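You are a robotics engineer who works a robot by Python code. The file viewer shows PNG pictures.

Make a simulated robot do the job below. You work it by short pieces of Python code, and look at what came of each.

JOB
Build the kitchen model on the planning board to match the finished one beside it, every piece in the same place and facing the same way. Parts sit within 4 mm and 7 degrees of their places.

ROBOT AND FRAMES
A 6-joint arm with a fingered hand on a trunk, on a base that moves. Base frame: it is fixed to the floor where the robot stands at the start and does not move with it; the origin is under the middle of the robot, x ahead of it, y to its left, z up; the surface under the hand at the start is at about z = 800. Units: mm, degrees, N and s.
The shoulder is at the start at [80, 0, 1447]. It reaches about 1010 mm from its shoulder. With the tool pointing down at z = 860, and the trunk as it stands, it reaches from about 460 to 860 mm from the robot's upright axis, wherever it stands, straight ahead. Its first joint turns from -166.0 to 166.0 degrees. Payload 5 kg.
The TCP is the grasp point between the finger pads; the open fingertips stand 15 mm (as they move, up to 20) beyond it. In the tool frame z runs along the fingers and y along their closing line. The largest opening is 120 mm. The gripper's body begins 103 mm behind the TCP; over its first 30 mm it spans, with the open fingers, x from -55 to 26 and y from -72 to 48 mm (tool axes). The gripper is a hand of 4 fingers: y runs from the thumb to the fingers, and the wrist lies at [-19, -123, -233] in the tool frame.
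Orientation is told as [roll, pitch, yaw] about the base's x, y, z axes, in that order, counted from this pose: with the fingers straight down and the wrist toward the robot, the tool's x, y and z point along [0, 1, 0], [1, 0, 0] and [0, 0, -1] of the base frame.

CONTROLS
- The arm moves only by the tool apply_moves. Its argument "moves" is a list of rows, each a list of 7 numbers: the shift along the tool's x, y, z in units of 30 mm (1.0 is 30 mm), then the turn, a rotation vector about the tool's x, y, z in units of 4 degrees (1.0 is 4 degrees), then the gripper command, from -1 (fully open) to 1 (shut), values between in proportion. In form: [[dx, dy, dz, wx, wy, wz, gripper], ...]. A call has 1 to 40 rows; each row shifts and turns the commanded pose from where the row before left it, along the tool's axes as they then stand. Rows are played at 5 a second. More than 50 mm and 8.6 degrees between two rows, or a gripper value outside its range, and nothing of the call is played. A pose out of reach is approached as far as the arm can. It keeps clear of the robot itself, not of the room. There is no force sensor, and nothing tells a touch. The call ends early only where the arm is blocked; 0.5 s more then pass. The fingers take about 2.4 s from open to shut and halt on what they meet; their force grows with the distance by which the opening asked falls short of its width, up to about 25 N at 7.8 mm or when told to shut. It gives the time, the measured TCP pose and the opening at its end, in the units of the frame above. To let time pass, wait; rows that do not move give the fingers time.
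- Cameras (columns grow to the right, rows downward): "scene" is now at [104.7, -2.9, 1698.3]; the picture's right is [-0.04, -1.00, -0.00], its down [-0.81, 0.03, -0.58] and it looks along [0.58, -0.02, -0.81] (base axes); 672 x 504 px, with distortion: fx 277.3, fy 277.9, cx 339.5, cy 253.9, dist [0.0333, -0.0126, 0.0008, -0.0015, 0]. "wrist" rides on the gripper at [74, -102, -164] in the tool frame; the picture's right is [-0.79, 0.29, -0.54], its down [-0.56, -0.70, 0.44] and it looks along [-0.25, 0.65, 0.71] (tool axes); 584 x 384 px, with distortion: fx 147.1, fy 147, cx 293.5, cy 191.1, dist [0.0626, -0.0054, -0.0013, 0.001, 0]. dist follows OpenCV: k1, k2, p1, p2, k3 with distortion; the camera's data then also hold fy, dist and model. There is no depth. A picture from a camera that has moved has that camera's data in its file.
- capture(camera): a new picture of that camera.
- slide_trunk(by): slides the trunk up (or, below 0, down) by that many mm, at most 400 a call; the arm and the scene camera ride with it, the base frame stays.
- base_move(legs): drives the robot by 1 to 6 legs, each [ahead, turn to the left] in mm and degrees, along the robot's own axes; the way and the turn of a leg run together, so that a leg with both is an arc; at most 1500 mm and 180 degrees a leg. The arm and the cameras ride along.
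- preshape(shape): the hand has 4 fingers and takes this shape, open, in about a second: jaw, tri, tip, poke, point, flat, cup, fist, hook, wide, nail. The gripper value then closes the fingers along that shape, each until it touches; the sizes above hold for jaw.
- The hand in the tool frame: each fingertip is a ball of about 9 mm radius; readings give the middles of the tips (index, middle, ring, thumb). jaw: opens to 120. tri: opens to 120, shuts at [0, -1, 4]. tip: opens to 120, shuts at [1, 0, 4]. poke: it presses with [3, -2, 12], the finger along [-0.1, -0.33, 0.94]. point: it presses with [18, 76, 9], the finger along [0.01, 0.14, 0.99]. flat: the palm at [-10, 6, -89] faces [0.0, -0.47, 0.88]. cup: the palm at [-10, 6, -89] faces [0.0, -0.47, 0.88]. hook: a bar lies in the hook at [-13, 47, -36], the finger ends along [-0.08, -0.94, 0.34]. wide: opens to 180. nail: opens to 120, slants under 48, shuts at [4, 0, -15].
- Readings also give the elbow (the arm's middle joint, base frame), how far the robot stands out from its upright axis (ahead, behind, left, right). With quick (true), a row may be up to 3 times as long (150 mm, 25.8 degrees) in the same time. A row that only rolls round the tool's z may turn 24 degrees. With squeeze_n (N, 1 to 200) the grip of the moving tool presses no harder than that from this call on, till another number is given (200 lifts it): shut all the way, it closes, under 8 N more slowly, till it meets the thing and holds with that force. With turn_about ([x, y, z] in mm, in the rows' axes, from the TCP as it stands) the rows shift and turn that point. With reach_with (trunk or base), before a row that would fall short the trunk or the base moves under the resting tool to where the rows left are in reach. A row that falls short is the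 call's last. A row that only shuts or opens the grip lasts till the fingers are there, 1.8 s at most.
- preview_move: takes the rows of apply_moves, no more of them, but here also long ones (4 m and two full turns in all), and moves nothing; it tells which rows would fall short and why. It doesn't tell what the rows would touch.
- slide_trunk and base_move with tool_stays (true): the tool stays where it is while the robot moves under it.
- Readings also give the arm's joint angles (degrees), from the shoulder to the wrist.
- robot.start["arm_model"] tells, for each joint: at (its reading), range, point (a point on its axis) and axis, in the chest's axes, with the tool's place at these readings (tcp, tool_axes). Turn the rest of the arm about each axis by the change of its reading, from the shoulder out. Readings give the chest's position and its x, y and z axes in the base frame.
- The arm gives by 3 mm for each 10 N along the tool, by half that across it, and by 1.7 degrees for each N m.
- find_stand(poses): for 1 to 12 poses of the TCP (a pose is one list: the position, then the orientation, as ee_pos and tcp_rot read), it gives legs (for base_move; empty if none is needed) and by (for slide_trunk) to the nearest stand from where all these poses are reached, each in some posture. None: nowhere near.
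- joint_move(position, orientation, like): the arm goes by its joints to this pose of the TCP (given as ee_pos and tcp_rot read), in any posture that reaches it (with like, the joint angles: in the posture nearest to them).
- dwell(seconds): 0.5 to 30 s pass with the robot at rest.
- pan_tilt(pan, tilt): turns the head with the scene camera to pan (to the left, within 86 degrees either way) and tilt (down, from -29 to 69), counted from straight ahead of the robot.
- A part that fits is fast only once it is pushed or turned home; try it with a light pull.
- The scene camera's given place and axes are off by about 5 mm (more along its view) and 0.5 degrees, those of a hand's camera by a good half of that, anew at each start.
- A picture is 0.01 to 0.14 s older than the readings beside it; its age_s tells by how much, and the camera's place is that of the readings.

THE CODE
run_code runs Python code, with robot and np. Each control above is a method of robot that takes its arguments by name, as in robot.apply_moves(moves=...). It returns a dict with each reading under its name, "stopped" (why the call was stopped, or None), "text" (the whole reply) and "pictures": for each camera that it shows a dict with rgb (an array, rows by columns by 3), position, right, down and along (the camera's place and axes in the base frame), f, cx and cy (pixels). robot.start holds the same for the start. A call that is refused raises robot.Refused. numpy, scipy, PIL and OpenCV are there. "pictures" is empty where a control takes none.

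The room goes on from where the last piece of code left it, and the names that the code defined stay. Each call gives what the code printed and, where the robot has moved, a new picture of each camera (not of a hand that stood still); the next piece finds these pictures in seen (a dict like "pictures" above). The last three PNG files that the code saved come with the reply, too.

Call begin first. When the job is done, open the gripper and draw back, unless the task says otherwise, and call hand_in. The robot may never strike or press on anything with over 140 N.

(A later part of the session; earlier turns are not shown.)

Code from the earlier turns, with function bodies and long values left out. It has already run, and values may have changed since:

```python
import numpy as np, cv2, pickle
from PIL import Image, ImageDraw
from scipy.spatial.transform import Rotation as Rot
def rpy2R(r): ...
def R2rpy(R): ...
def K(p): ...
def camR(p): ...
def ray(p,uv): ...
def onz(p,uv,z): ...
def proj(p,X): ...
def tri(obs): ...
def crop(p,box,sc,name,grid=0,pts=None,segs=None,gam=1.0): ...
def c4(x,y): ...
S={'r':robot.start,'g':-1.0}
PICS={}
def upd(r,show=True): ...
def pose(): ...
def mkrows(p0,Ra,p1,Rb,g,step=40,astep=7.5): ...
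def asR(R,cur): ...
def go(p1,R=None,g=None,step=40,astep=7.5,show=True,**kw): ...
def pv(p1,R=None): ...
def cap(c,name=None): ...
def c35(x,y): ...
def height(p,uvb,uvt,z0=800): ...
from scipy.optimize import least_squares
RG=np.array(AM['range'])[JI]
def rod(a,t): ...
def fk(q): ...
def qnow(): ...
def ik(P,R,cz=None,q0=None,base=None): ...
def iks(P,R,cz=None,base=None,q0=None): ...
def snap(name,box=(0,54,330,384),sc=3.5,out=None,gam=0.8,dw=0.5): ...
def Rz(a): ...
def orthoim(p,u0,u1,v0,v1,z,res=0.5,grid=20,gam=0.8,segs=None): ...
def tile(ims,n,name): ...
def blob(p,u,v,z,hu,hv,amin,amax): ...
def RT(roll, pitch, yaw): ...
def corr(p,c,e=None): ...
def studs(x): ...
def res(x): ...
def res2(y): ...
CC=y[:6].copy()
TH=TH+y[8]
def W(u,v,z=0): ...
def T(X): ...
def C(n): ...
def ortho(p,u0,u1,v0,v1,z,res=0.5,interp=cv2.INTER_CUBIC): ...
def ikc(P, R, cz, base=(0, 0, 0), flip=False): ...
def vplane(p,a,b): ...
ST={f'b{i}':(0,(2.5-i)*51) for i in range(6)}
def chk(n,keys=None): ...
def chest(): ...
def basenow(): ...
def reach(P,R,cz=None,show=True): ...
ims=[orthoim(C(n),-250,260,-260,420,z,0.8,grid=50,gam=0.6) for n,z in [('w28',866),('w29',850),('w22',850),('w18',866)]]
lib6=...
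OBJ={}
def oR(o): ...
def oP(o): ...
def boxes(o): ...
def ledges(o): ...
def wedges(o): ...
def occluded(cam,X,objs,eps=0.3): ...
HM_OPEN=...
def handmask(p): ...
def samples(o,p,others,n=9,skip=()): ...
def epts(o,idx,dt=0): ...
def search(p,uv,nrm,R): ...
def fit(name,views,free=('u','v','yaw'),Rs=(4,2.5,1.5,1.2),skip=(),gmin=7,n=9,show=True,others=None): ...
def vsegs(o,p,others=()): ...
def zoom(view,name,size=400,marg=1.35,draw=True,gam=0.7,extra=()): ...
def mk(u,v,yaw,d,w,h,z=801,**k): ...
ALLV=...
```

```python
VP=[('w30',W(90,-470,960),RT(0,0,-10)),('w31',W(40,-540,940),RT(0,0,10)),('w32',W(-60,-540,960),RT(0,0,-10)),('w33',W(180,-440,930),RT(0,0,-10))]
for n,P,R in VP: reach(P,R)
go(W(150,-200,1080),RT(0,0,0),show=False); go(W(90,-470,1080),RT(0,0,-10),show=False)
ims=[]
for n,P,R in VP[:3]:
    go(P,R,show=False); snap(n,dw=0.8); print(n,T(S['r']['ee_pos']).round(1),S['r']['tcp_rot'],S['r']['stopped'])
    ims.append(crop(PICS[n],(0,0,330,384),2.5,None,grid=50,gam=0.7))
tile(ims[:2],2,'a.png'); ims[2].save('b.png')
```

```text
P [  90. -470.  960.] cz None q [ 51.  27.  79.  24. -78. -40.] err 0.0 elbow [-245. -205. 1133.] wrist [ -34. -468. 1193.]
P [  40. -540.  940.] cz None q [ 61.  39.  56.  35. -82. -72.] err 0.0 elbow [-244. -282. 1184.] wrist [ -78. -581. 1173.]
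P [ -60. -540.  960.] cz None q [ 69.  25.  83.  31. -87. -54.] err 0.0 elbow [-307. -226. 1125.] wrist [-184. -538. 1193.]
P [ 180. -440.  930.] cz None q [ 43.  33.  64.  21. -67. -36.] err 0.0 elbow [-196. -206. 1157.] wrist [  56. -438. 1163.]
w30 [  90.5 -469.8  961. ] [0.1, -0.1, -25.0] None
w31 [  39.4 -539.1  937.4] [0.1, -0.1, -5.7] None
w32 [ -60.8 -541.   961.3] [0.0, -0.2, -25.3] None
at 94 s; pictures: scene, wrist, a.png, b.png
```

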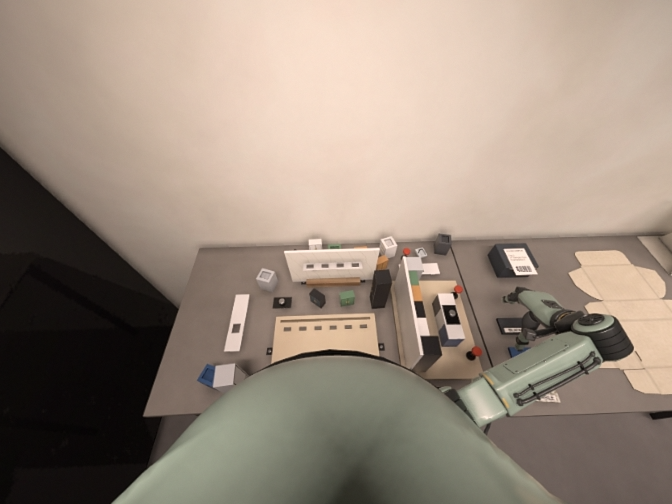

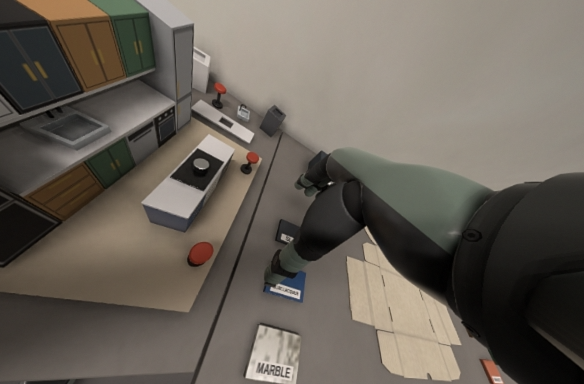

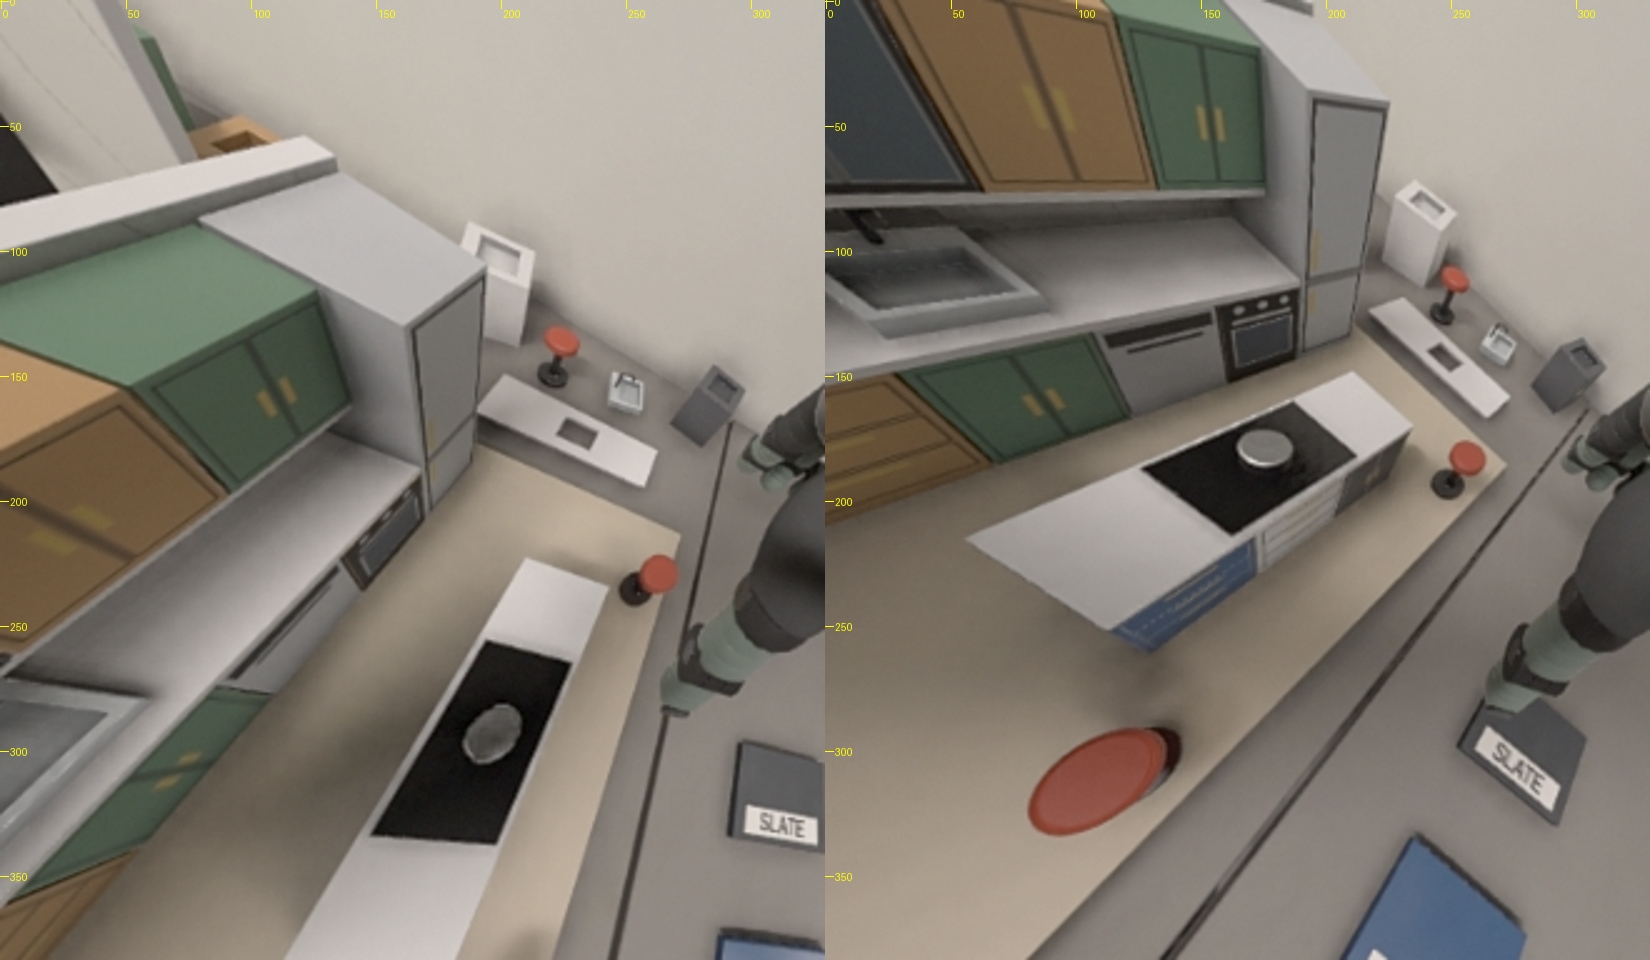

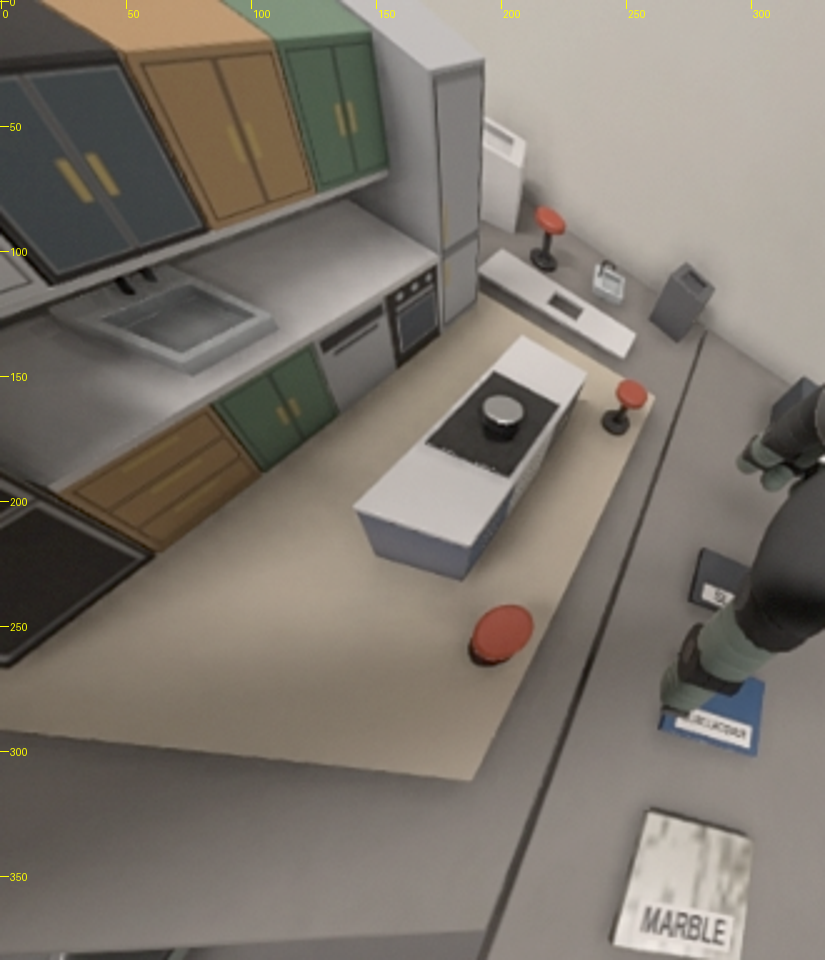

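```python
go(W(0,-500,1080),RT(0,0,-10),show=False); go(W(60,-400,1080),RT(0,0,-10),show=False); snap('w33',dw=0.8)
del OBJ['model']
MV=['w1','w2','w3','w4','w23','w30','w31','w32','w33','w22','w24']
mv=-289
OBJ.update(mfridge=mk(127.5,mv,90,48,50,176,z=812),mtall=mk(-127.5,mv,90,48,50,176,z=812),mwall=mk(0,mv+29,90,8,306,184,z=812),
  mcabs=mk(0,mv+10.5,90,27,203,58,z=930),mbase=mk(0,mv,90,48,203,70,z=812),mtop=mk(0,mv,90,50,203,4,z=882),
  misl=mk(0,mv-115,90,48,152,70,z=812),mitop=mk(0,mv-115,90,50,152,4,z=882),mhob=mk(0,mv-115,90,44,64,2,z=886),mboard=mk(0,mv-78,90,253,344,12,z=800))
tile([zoom(v,'mboard',640,marg=1.2,extra=['mfridge','mtall','mwall','mcabs','mtop','mitop','mhob']) for v in ['w1','w3','w32','w33']],2,'a.png')
```

```text
at 97 s; pictures: scene, wrist, a.png
```

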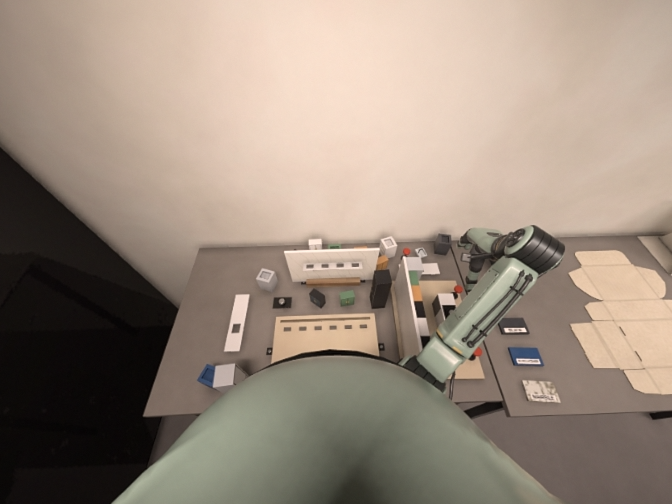

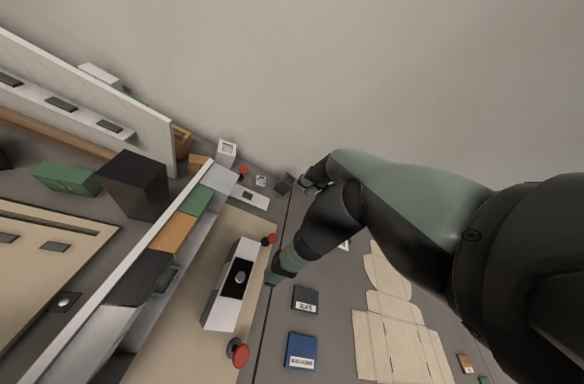

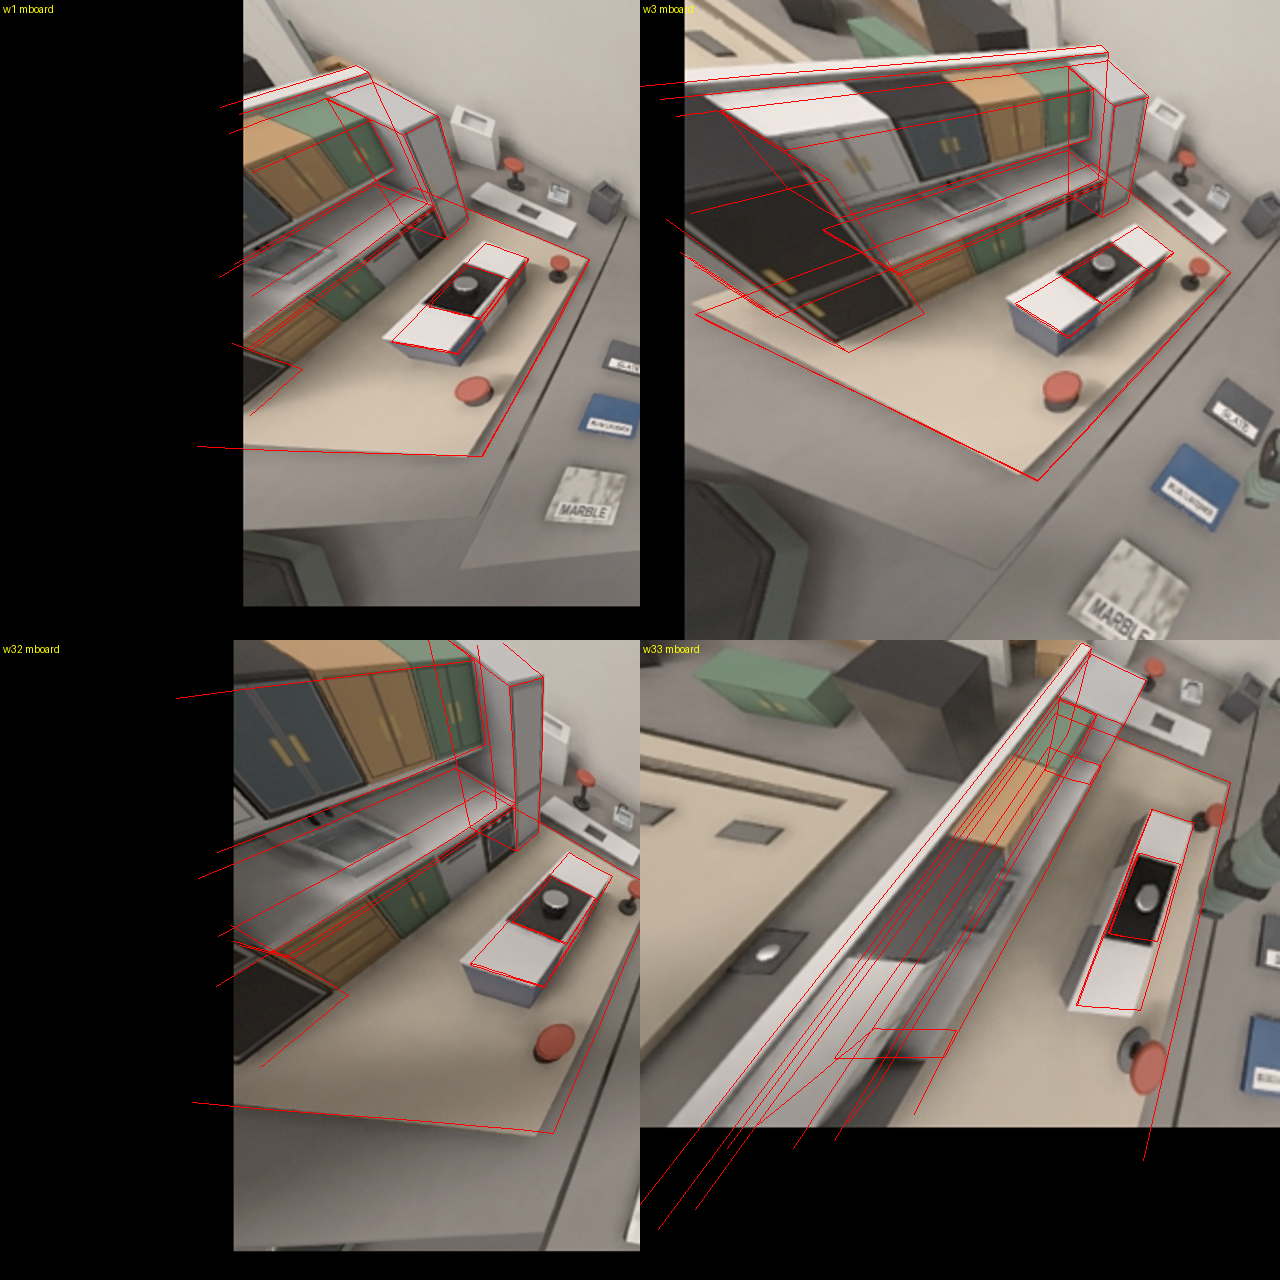

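```python
def setmodel(u0,v0,yaw):
    for k,(x,y) in dict(mfridge=(0,-127.5),mtall=(0,127.5),mwall=(29,0),mcabs=(10.5,0),mbase=(0,0),mtop=(0,0),misl=(-115,0),mitop=(-115,0),mhob=(-115,0),mboard=(-78,0)).items():
        q=Rz(yaw)@np.array([x,y,0.]); OBJ[k].update(u=u0+q[0],v=v0+q[1],yaw=yaw)
setmodel(0,-284,88)
for k in ['mboard','mitop','mhob','mfridge','mtall','mwall','mcabs','mtop']:
    fit(k,MV,('u','v','yaw'),Rs=(5,3),show=False,n=15); fit(k,MV,('u','v','yaw','d','w','h'),Rs=(3,2,1.5,1.2),n=15)
    o=OBJ[k]; print('   top',round(o['z']+o['h'],1))
OBJ.update(top=mk(38,309,90,50,203,4,z=803,hole=30,hy=25.5),itop=mk(226,-370,0,50,152,4,z=803,hole=30),hob=mk(104,157,0,44,64,2,z=806),board=mk(-78,0,0,253,344,12,z=800))
AV=ALLV+['w1','w2','w3','w30','w31','w32','w33','w0','w10']
for k in ['top','itop','hob','board']:
    fit(k,AV,('u','v','yaw','z'),Rs=(5,3),show=False,n=15); fit(k,AV,('u','v','yaw','z','d','w','h')+(('hole','holew','hy') if 'top' in k else ()),Rs=(3,2,1.5,1.2),n=15) if OBJ[k].update(holew=30) is None else 0
fit('wall',AV,('u','v','yaw','h','shelf'),Rs=(5,3),n=15);fit('wall',AV,('u','v','yaw','z','h','d','w','shelf','sd','sw','st'),Rs=(3,2,1.5,1.2),n=15)
tile([zoom(v,k,420,marg=1.2) for v,k in [('w7','wall'),('w12','wall'),('w20','wall'),('w6','wall'),('w9','top'),('w12','top'),('w23','itop'),('w30','itop'),('w9','hob'),('w27','hob'),('w3','mcabs'),('w30','mitop')]],4,'a.png')
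```

```text
mboard {'u': -0.5, 'v': -357.8, 'yaw': 88.6, 'd': 252.2, 'w': 340.2, 'h': 14.6} n 371 views 11 med 0.27
   top 814.6
mitop {'u': -2.5, 'v': -399.6, 'yaw': 88.2, 'd': 49.3, 'w': 152.8, 'h': 8.2} n 604 views 11 med 0.38
   top 890.2
no edges
no edges
   top 888
mfridge {'u': 128.2, 'v': -288.6, 'yaw': 90.2, 'd': 48.3, 'w': 49.7, 'h': 180.3} n 599 views 10 med 0.31
   top 992.3
mtall {'u': -126.8, 'v': -280.0, 'yaw': 89.3, 'd': 50.4, 'w': 49.4, 'h': 177.0} n 68 views 4 med 0.14
   top 989.0
mwall {'u': 32.3, 'v': -256.7, 'yaw': 88.2, 'd': 8.4, 'w': 244.4, 'h': 184.2} n 235 views 8 med 0.15
   top 996.2
mcabs {'u': 2.5, 'v': -276.1, 'yaw': 88.4, 'd': 21.8, 'w': 203.9, 'h': 59.5} n 137 views 9 med 0.19
   top 989.5
mtop {'u': 62.0, 'v': -287.5, 'yaw': 88.7, 'd': 47.8, 'w': 83.9, 'h': 5.1} n 182 views 8 med 0.2
   top 887.1
top {'u': 39.5, 'v': 301.6, 'yaw': 90.2, 'z': 803.4, 'd': 49.8, 'w': 202.4, 'h': 4.0, 'hole': 25.4, 'holew': 31.6, 'hy': 26.2} n 1777 views 15 med 0.2
itop {'u': 225.0, 'v': -365.2, 'yaw': 0.1, 'z': 807.7, 'd': 49.9, 'w': 151.0, 'h': 1.1, 'hole': 24.4, 'holew': 30.5, 'hy': 0.1} n 1974 views 19 med 0.24
hob {'u': 102.2, 'v': 154.6, 'yaw': -1.3, 'z': 805.5, 'd': 42.5, 'w': 65.6, 'h': 1.7} n 1530 views 20 med 0.21
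board {'u': -76.4, 'v': -0.1, 'yaw': 0.0, 'z': 797.6, 'd': 247.3, 'w': 340.1, 'h': 15.2} n 941 views 25 med 0.14
wall {'u': 191.4, 'v': -29.4, 'yaw': 0.4, 'h': 198.4, 'shelf': 132.5} n 2492 views 30 med 0.74
wall {'u': 188.6, 'v': -30.4, 'yaw': 0.4, 'z': 808.4, 'h': 191.7, 'd': 4.5, 'w': 308.8, 'shelf': 126.2, 'sd': 24.2, 'sw': 200.8, 'st': 7.2} n 2140 views 30 med 0.28
at 97 s; pictures: a.png
```

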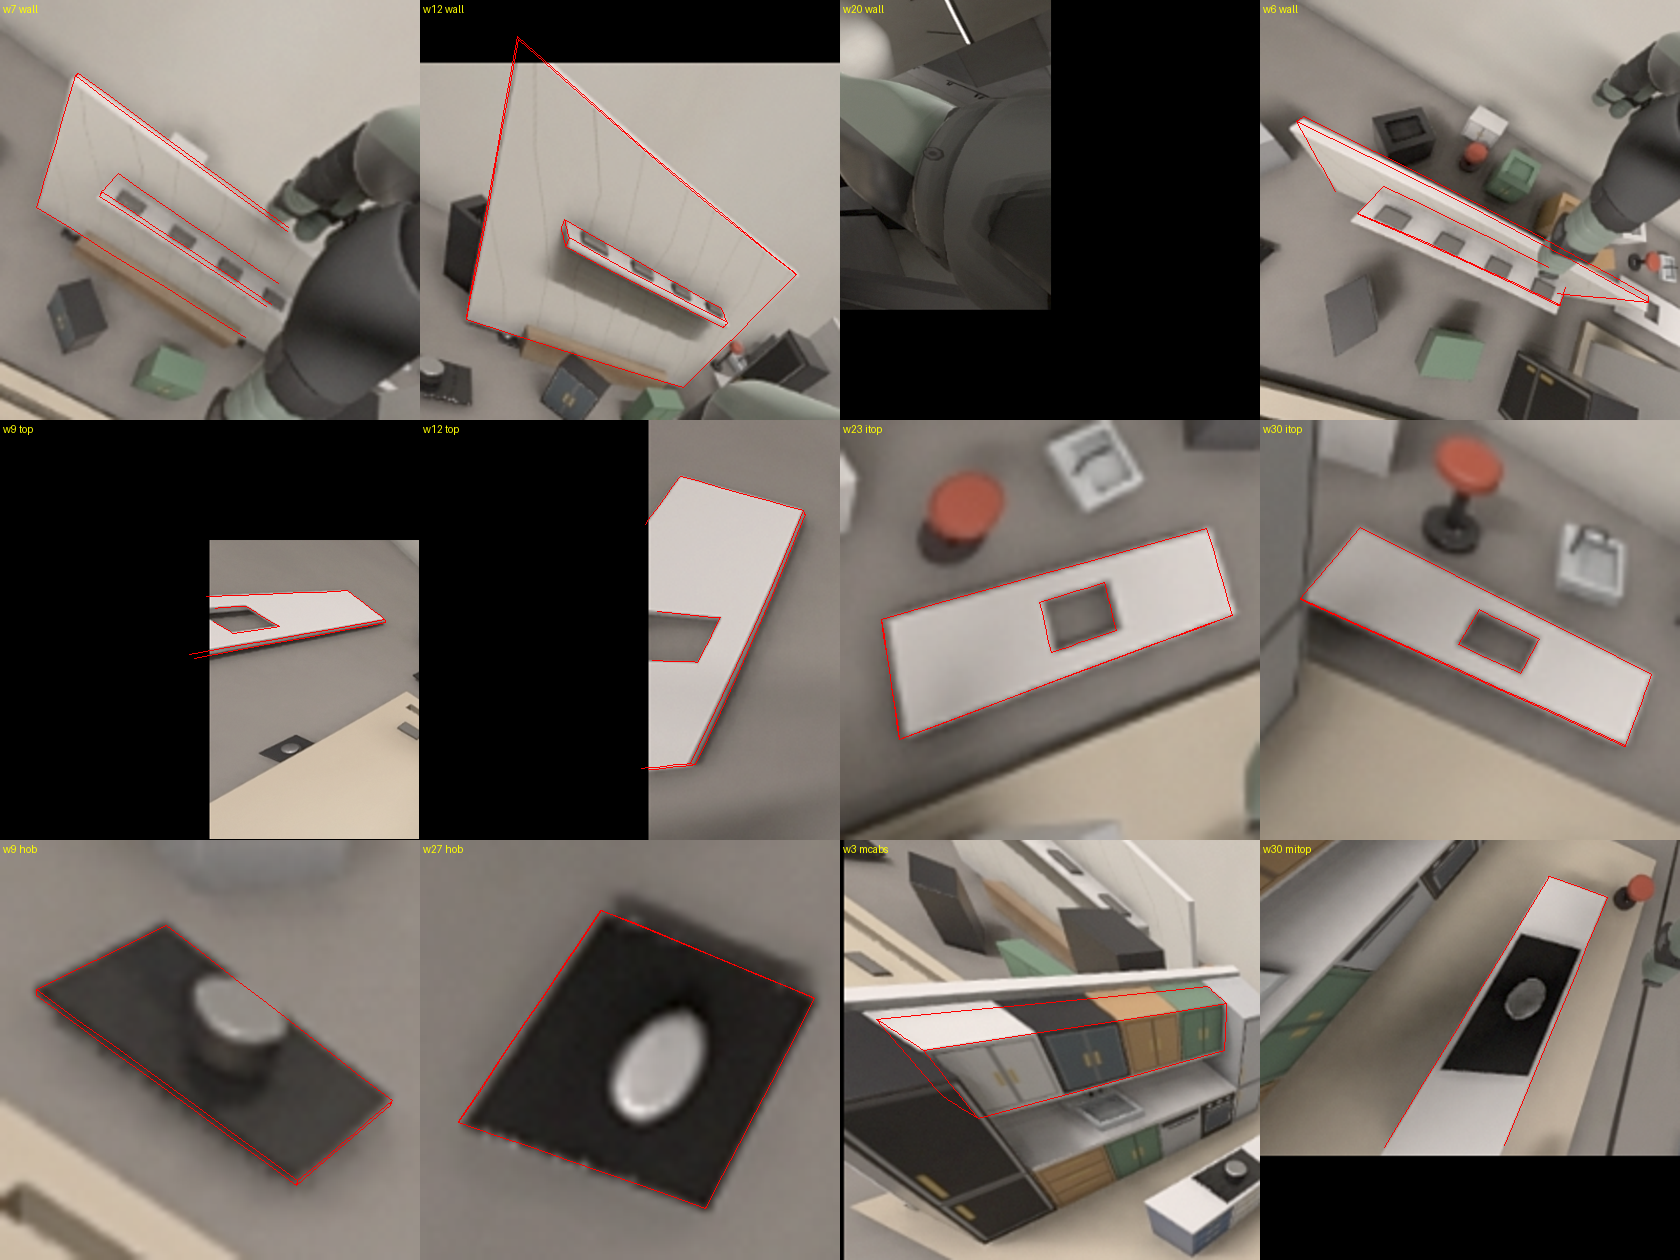

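```python
PE={}
names=[];OBS=[]
for n in sorted(k for k in PICS if k[0]=='w' and k!='w19'):
    p=C(n);L=[]
    hm=handmask(p)
    for k,(u,v) in ST.items():
        uv=proj(p,W(u,v,814))
        if not(0<uv[0]<583 and 0<uv[1]<383) or hm[int(uv[1]),int(uv[0])]: continue
        b=blob(p,u,v,814,14,21,290,420) if k[0]!='s' else blob(p,u,v,814,12,12,45,95)
        if b and (k[0]=='s' or 23<b[4]<27.5) and abs(b[0]-u)<4 and abs(b[1]-v)<4: L.append((n,k,proj(p,W(b[0],b[1],814))))
    if len(L)>=3: names.append(n);OBS+=L
print(names,len(OBS))
def res3(x):
    c=x[:6];E=x[10:].reshape(-1,6);r=[]
    Q={n:corr(PICS[n],c,E[i]) for i,n in enumerate(names)}
    for n,k,uv in OBS:
        X=W(x[6],x[7],x[9])+Rz(TH+x[8])@np.array([*ST[k],0]); r+=list((proj(Q[n],X)-uv)/0.15)
    return np.r_[r,c[:3]/3,c[3:]/0.3,(E[:,:3]/0.45).ravel(),(E[:,3:]/0.1).ravel()]
s=least_squares(res3,np.r_[CC,0,0,0,814,np.zeros(6*len(names))],loss='soft_l1'); y=s.x
print(y[:10].round(2),np.sqrt(np.diag(np.linalg.inv(s.jac.T@s.jac)))[:10].round(2)); print(y[10:].reshape(-1,6).std(0).round(2))
CC=y[:6].copy(); O=W(y[6],y[7],0); TH+=y[8]; ZS=y[9]
PE={n:y[10:].reshape(-1,6)[i] for i,n in enumerate(names)}
# shelf studs at several heights
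tile([orthoim(C(n),140,230,-160,100,z,0.4,grid=10) for z in (930,) for n in ['w6','w7','w20','w22','w29','w5','w33','w27']],2,'a.png')
```

```text
['w0', 'w10', 'w11', 'w12', 'w13', 'w14', 'w15', 'w16', 'w17', 'w18', 'w20', 'w21', 'w22', 'w26', 'w28', 'w29', 'w7', 'w8', 'w9'] 143
[ -1.06   2.45  -2.49   0.13  -0.14  -0.15  -1.01   0.3    0.   815.36] [0.59 0.58 0.71 0.07 0.06 0.07 0.35 0.33 0.08 0.93]
[0.34 0.3  0.38 0.06 0.06 0.05]
at 97 s; pictures: a.png
```

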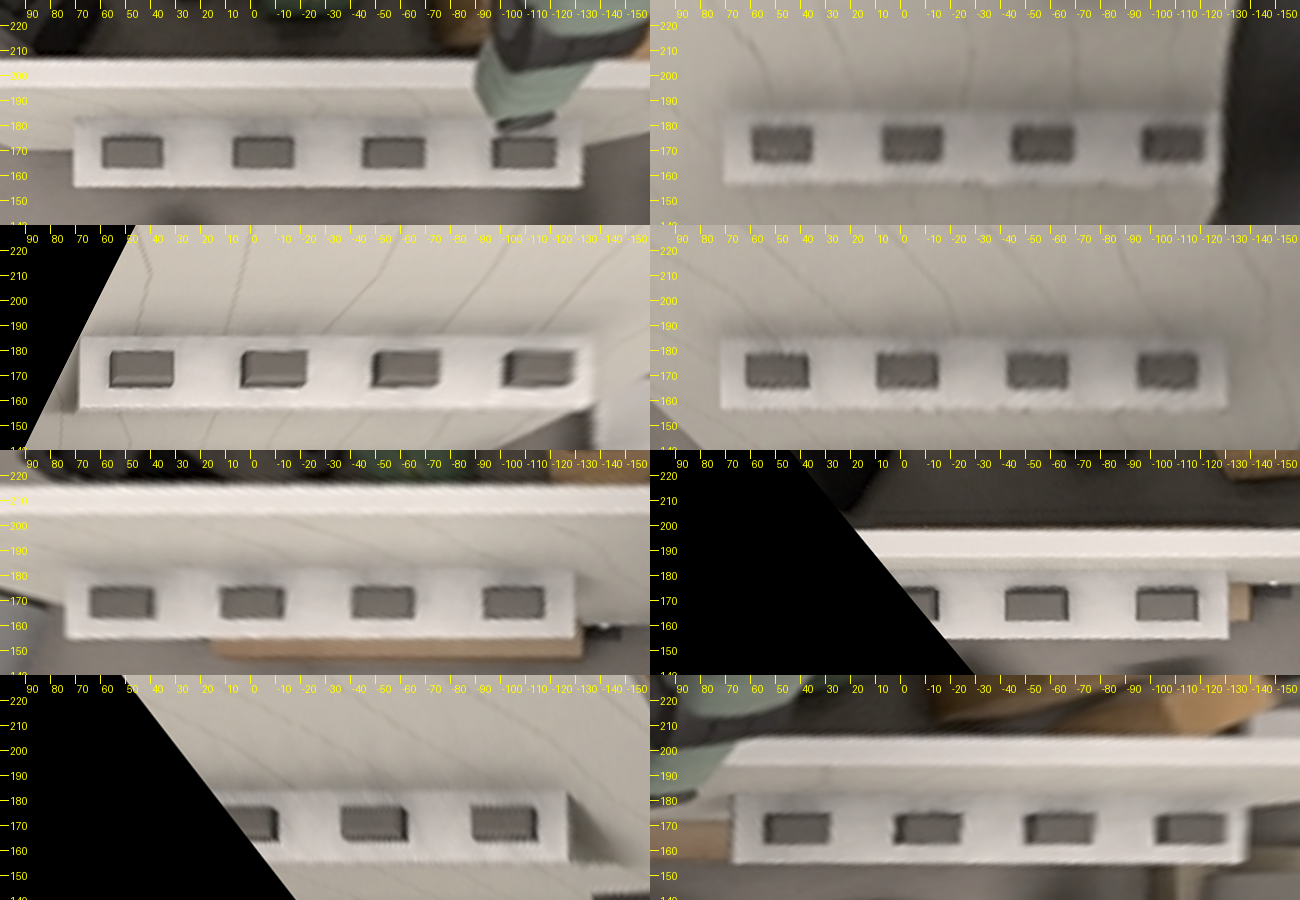

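```python
OBJ['wall'].update(u=186.5,v=-30,yaw=0.3,z=808,h=192,d=8,w=306,shelf=127,sd=27.5,sw=203,st=4)
fit('wall',AV,('u','v','yaw','h','shelf','ry'),Rs=(2,1.5),n=15);fit('wall',AV,('u','v','yaw','z','h','d','w','shelf','sd','sw','st','ry'),Rs=(1.5,1.2),n=15)
for k in ['dish','gbase','obase','wisl','oven','disl','bisl']:
    OBJ[k].update(z=800,d=48,w=50,h=70,hole=30,holew=32); fit(k,AV,('u','v','yaw'),Rs=(2,1.5),show=False); fit(k,AV,('u','v','yaw','z','h','d','w','hole','holew'),Rs=(1.5,1.2))
for k in ['wcab','ocab','dcab','gcab','tall']:
    fit(k,AV,('u','v','yaw','z','h','d','w'),Rs=(1.5,1.2))
for k in ['top','itop','hob','board']:
    fit(k,AV,('u','v','yaw','z','d','w','h'),Rs=(1.5,1.2),n=15)
tile([zoom(v,k,560,marg=1.1) for v,k in [('w7','wall'),('w12','wall'),('w6','wall'),('w25','wall'),('w29','wall'),('w13','wall')]],3,'a.png')
crop(PICS['w12'],(190,60,330,160),8,'b.png',gam=.6)
crop(PICS['w21'],(0,20,240,150),5,'c.png',gam=.6)
```

```text
wall {'u': 189.7, 'v': -29.9, 'yaw': -0.1, 'h': 193.8, 'shelf': 128.1, 'ry': -1.8} n 2682 views 30 med 0.29
wall {'u': 189.6, 'v': -30.0, 'yaw': -0.1, 'z': 810.9, 'h': 191.2, 'd': 8.5, 'w': 305.9, 'shelf': 125.2, 'sd': 26.8, 'sw': 199.7, 'st': 3.5, 'ry': -1.9} n 2646 views 30 med 0.18
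dish {'u': 180.9, 'v': 211.2, 'yaw': 160.3, 'z': 799.0, 'h': 70.8, 'd': 47.8, 'w': 50.0, 'hole': 28.0, 'holew': 33.9} n 1757 views 19 med 0.15
gbase {'u': 288.3, 'v': -40.0, 'yaw': 1.5, 'z': 799.4, 'h': 70.0, 'd': 48.0, 'w': 49.8, 'hole': 28.1, 'holew': 34.1} n 730 views 12 med 0.28
obase {'u': 270.9, 'v': -140.3, 'yaw': 4.4, 'z': 797.7, 'h': 72.3, 'd': 47.8, 'w': 50.0, 'hole': 27.7, 'holew': 33.9} n 844 views 13 med 0.27
wisl {'u': 311.5, 'v': -251.0, 'yaw': -72.0, 'z': 800.6, 'h': 69.9, 'd': 47.7, 'w': 50.5, 'hole': 28.2, 'holew': 33.7} n 1488 views 19 med 0.24
oven {'u': 261.2, 'v': 107.2, 'yaw': -33.6, 'z': 798.2, 'h': 71.4, 'd': 49.6, 'w': 48.9, 'hole': 33.5, 'holew': 29.3} n 549 views 9 med 0.23
disl {'u': 321.8, 'v': -472.2, 'yaw': 78.1, 'z': 799.3, 'h': 70.8, 'd': 47.5, 'w': 49.4, 'hole': 28.2, 'holew': 33.9} n 1561 views 17 med 0.2
bisl {'u': -145.6, 'v': 327.6, 'yaw': -21.7, 'z': 798.0, 'h': 71.7, 'd': 47.8, 'w': 49.0, 'hole': 28.7, 'holew': 31.9} n 250 views 4 med 0.16
wcab {'u': 336.3, 'v': 37.7, 'yaw': 2.1, 'z': 797.7, 'h': 59.5, 'd': 27.2, 'w': 50.1} n 497 views 10 med 0.13
ocab {'u': 240.3, 'v': -214.1, 'yaw': 25.4, 'z': 801.3, 'h': 56.6, 'd': 26.9, 'w': 48.5} n 596 views 14 med 0.19
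dcab {'u': 103.1, 'v': 27.5, 'yaw': -39.4, 'z': 799.3, 'h': 58.0, 'd': 27.1, 'w': 49.1} n 1467 views 22 med 0.18
gcab {'u': 98.9, 'v': -76.5, 'yaw': 7.8, 'z': 799.1, 'h': 58.8, 'd': 26.8, 'w': 49.8} n 1285 views 23 med 0.19
tall {'u': 95.0, 'v': -186.7, 'yaw': -87.6, 'z': 799.2, 'h': 176.7, 'd': 47.2, 'w': 48.2} n 1018 views 25 med 0.22
top {'u': 38.9, 'v': 300.9, 'yaw': 90.1, 'z': 804.5, 'd': 49.6, 'w': 202.8, 'h': 4.1} n 1765 views 15 med 0.19
itop {'u': 225.4, 'v': -364.6, 'yaw': -0.0, 'z': 808.3, 'd': 50.0, 'w': 151.6, 'h': 0.7} n 1994 views 19 med 0.19
hob {'u': 102.0, 'v': 154.4, 'yaw': -1.1, 'z': 806.7, 'd': 42.5, 'w': 65.7, 'h': 1.3} n 1557 views 21 med 0.19
board {'u': -76.5, 'v': -0.1, 'yaw': 0.0, 'z': 798.9, 'd': 247.0, 'w': 339.8, 'h': 14.8} n 963 views 24 med 0.12
at 97 s; pictures: a.png, b.png, c.png
```

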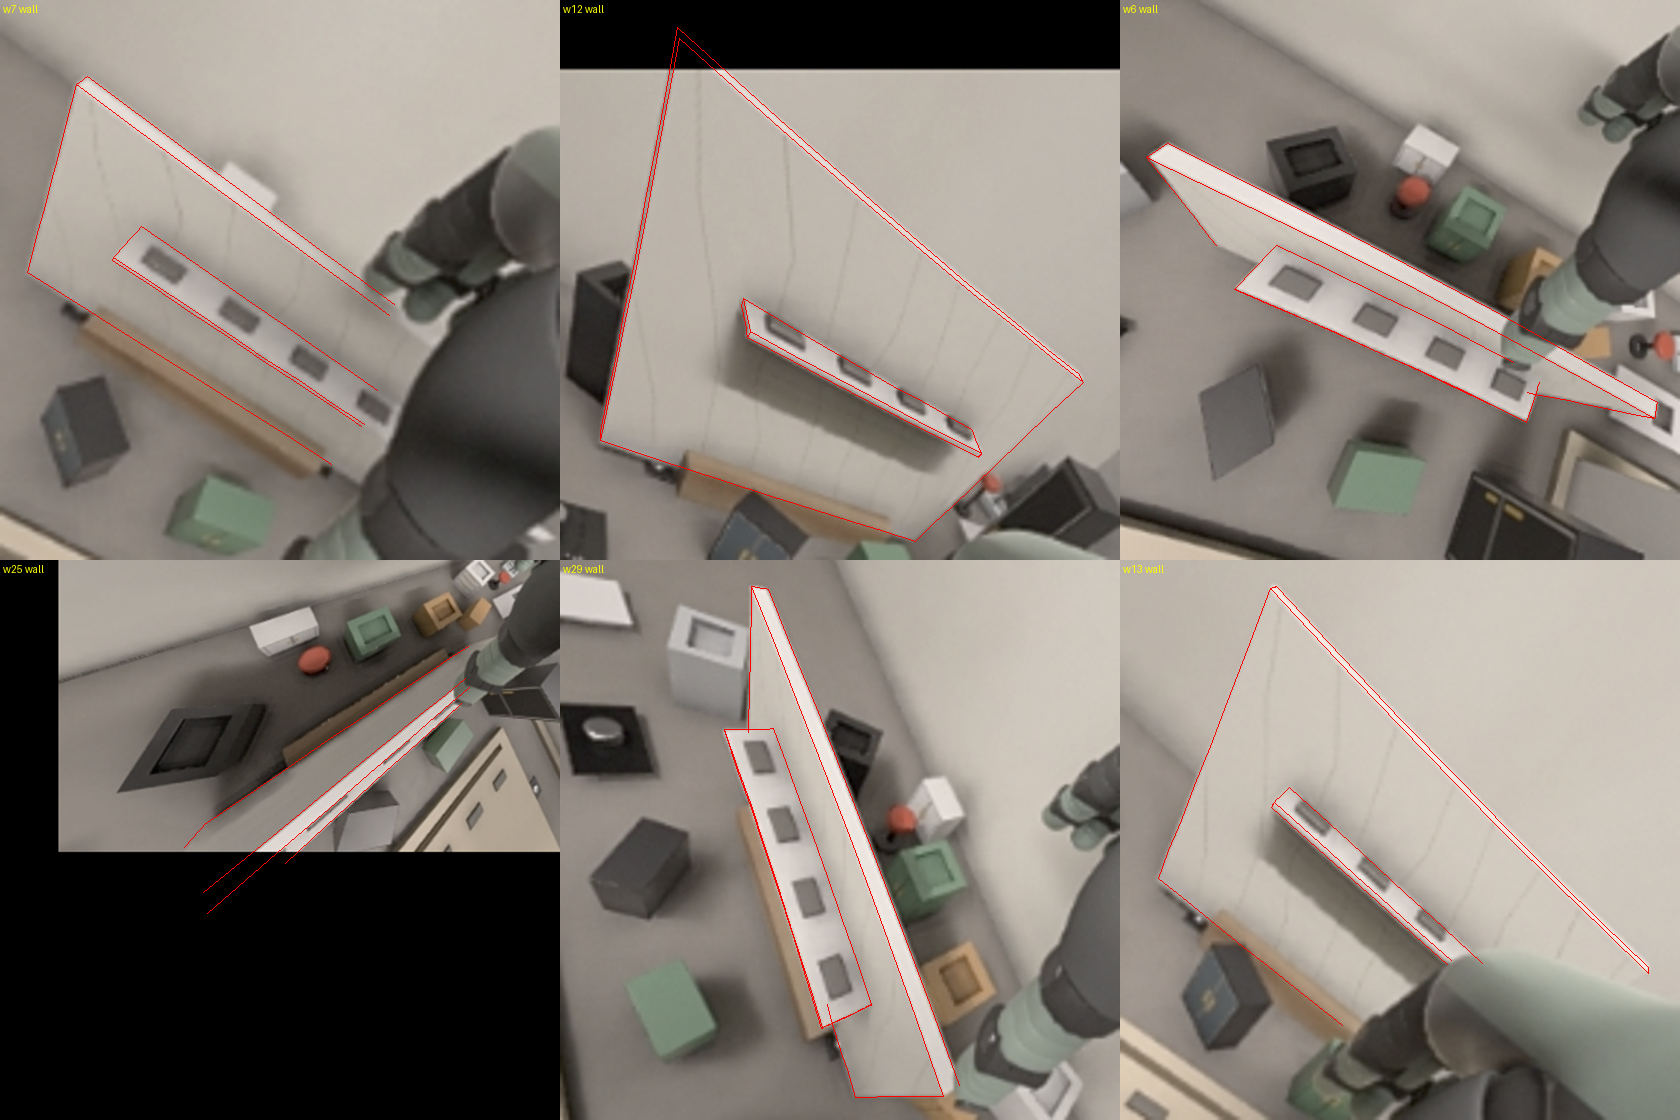

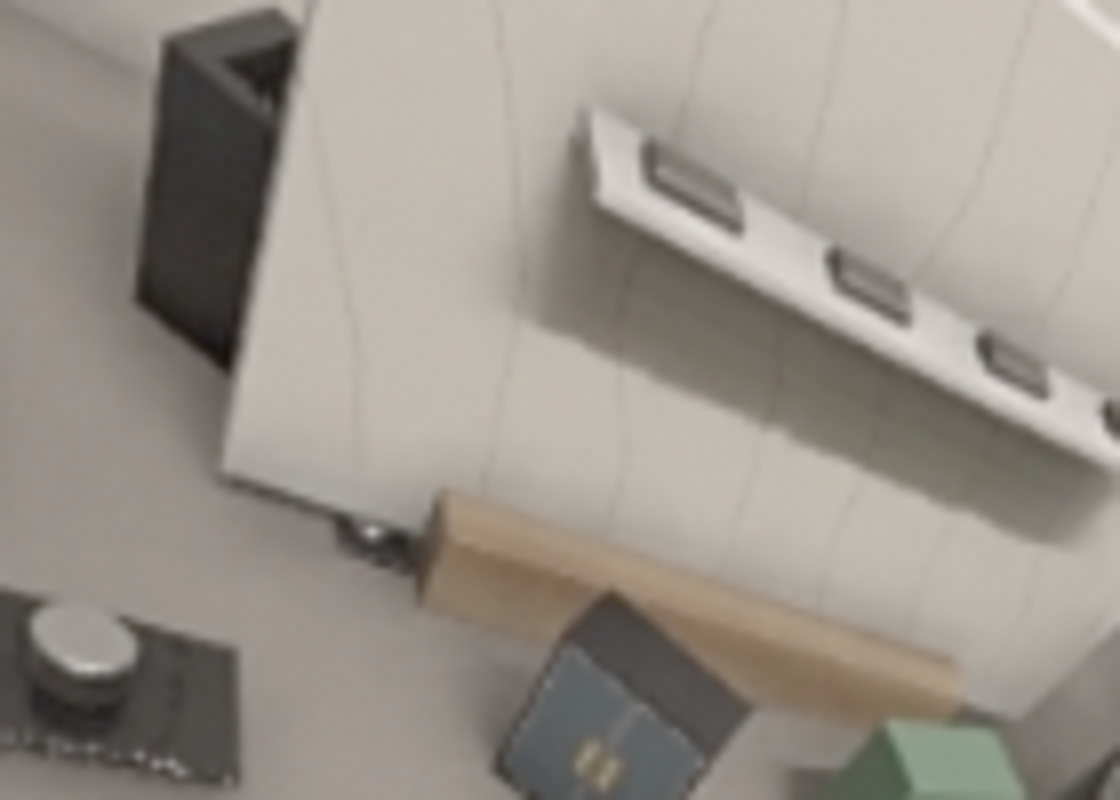

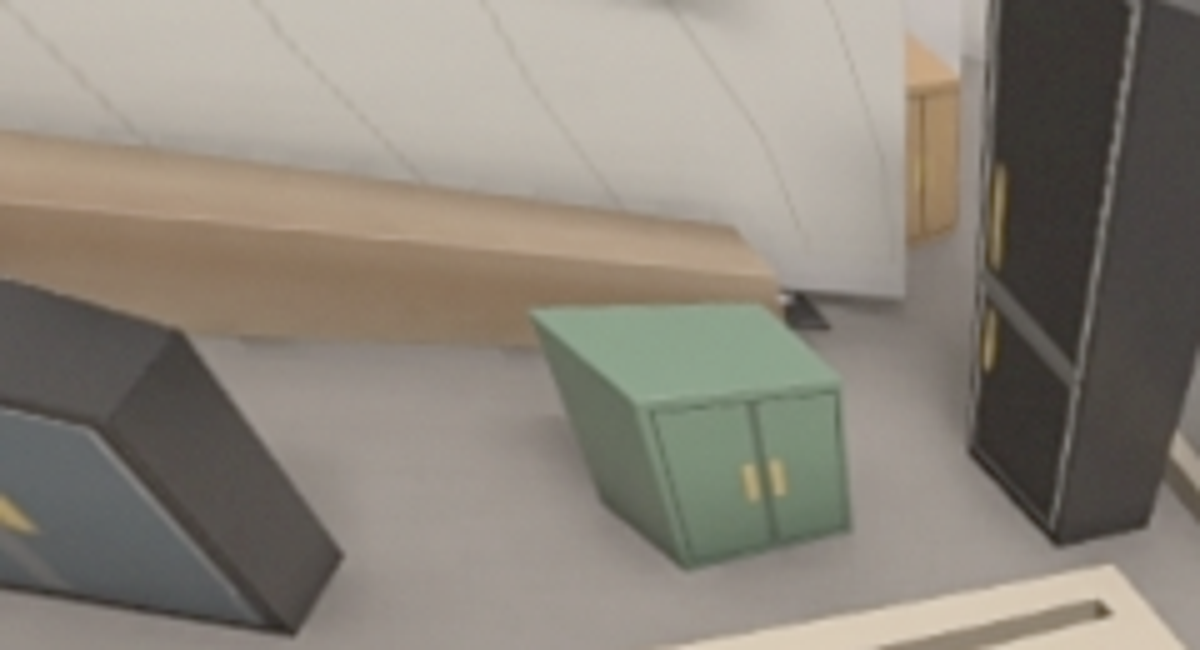

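```python
OBJ['oven'].update(yaw=-123.6,d=48,w=50,hole=28,holew=34)
for k in ['dish','gbase','obase','wisl','oven','disl','bisl']: OBJ[k].update(z=799.8,h=70,d=48,w=50,hole=28,holew=34); fit(k,AV,Rs=(1.5,1.2))
for k in ['wcab','ocab','dcab','gcab']: OBJ[k].update(z=799.8,h=58,d=27,w=50); fit(k,AV,Rs=(1.5,1.2))
for k in ['tall','fridge']: OBJ[k].update(z=799.8,h=177,d=48,w=50); fit(k,AV,Rs=(4,3,1.5,1.2))
camc=np.array([105,0,251.]); c,h=chest(); H=Rz(h)
rng=np.random.default_rng(0)
for sgn in (1,-1):
    sols=[]
    for it in range(40):
        def f(q):
            t,R,P=fk(q); m=t+R@[0,0,-40]; d=m-camc; D=np.linalg.norm(d); d=d/D
            el=np.degrees(np.arcsin(-d[2]))
            return np.r_[300*(sgn*R[:,0]-d),(D-380)*.3,max(0,el-40)*5,(q-qnow())*.05,max(0,abs(q[4])-100)]
        q0=np.clip(qnow()+rng.normal(0,40,6),RG[:,0]+3,RG[:,1]-3)
        s=least_squares(f,q0,bounds=(RG[:,0]+2,RG[:,1]-2)); sols.append((s.cost,s.x))
    sols.sort(key=lambda a:a[0]); last=None
    for cst,q in sols[:25]:
        if last is not None and np.abs(q-last).max()<5: continue
        last=q; t,R,P=fk(q); print(sgn,round(cst),q.round(0),T(H@t+c).round(0),R2rpy(H@R).round(0),'wrist',T(H@P[4]+c).round(0),'elbow',T(H@P[2]+c).round(0))
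print(qnow())
```

```text
dish {'u': 180.9, 'v': 211.2, 'yaw': 160.3} n 1749 views 19 med 0.15
gbase {'u': 288.2, 'v': -40.1, 'yaw': 1.6} n 722 views 12 med 0.31
obase {'u': 270.9, 'v': -140.2, 'yaw': 4.4} n 840 views 13 med 0.27
wisl {'u': 311.8, 'v': -250.9, 'yaw': -72.0} n 1480 views 19 med 0.25
oven {'u': 261.5, 'v': 107.5, 'yaw': -123.6} n 559 views 9 med 0.22
disl {'u': 321.9, 'v': -472.4, 'yaw': 78.0} n 1550 views 17 med 0.21
bisl {'u': -145.6, 'v': 328.2, 'yaw': -21.7} n 244 views 4 med 0.18
wcab {'u': 336.1, 'v': 37.5, 'yaw': 2.1} n 489 views 10 med 0.15
ocab {'u': 240.0, 'v': -213.4, 'yaw': 25.5} n 593 views 14 med 0.24
dcab {'u': 103.0, 'v': 27.6, 'yaw': -39.7} n 1462 views 22 med 0.22
gcab {'u': 98.8, 'v': -76.5, 'yaw': 7.7} n 1273 views 23 med 0.2
tall {'u': 95.2, 'v': -186.5, 'yaw': -88.2} n 1034 views 25 med 0.35
fridge {'u': -173.4, 'v': 253.5, 'yaw': 91.8} n 100 views 7 med 0.28
1 20 [ 47.  16. 145. -22.   2. -73.] [-145. -342. 1650.] [-160.  -33.   11.] wrist [-178. -249. 1405.] elbow [-278. -142. 1096.]
1 27 [  42.   19.  143. -114.  -58.  -19.] [-345. -366. 1540.] [-104.  -59.  -80.] wrist [-149. -240. 1416.] elbow [-254. -146. 1104.]
-1 14 [ 51.  45. 121. 116. -75.   6.] [  -9. -130. 1598.] [ 52. -67.   3.] wrist [-104. -368. 1536.] elbow [-180. -275. 1215.]
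[ 48.8  24.2 106.6  22.2 -99.9 -28.9]
at 97 s; pictures: none, as the robot has not moved
```

```python
def relrow(p0,Ra,p1,Rb,g):
    return [float(x) for x in list(Ra.T@(p1-p0)/30)+list(np.degrees(Rot.from_matrix(Ra.T@Rb).as_rotvec())/4)+[g]]
def jpath(q1,dq=5):
    q0=qnow(); c,h=chest(); H=Rz(h); n=int(np.ceil(np.abs(q1-q0).max()/dq))
    while True:
        Ps=[fk(q0+(q1-q0)*i/n) for i in range(n+1)]
        rows=[relrow(Ps[i][0],Ps[i][1],Ps[i+1][0],Ps[i+1][1],S['g']) for i in range(n)]
        a=np.array(rows)
        if np.linalg.norm(a[:,:3],axis=1).max()*30<45 and np.linalg.norm(a[:,3:6],axis=1).max()*4<8: break
        n+=2
    return rows,np.array([T(H@p[0]+c) for p in Ps])
def play(rows,show=True,**kw):
    for i in range(0,len(rows),40):
        r=upd(robot.apply_moves(moves=rows[i:i+40],**kw),show)
        if r.get('stopped') or 'out of reach' in r['text']: print('!!',r['text']); break
    return r
QH=np.array([51,45,121,116,-75,6.]); QB=qnow()
rows,pts=jpath(QH); print(pts.round(0)[::3])
play(rows)
c,h=chest(); P,R=pose(); d=Rz(h).T@(P+R@[0,0,-40]-c)-camc
pan=np.degrees(np.arctan2(d[1],d[0])); tilt=np.degrees(np.arctan2(-d[2],np.hypot(d[0],d[1]))); print(pan,tilt,np.linalg.norm(d))
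upd(robot.pan_tilt(pan=float(pan),tilt=float(tilt)))
```

```text
[[  62. -399. 1079.]
 [ 116. -370. 1160.]
 [ 147. -331. 1250.]
 [ 151. -284. 1344.]
 [ 129. -233. 1434.]
 [  82. -184. 1514.]
 [  15. -143. 1579.]]
t 101.5 pos [574.2, -215.1, 1599.3] rot [51.9, -66.6, 3.7] gap 119.9 J [51.3, 45.2, 0.0, 121.0, 116.6, -74.9, 6.3] elb [373.4, -311.8, 1217.0] chestz 1476.7  
-22.78576262852259 18.356658519797246 376.583305189104
t 102.9 pos [575.2, -214.7, 1599.7] rot [51.7, -66.7, 3.6] gap 119.9 J [51.3, 45.2, 0.0, 120.9, 116.4, -74.9, 6.2] elb [373.4, -311.8, 1217.0] chestz 1476.7
at 103 s; pictures: scene, wrist
```

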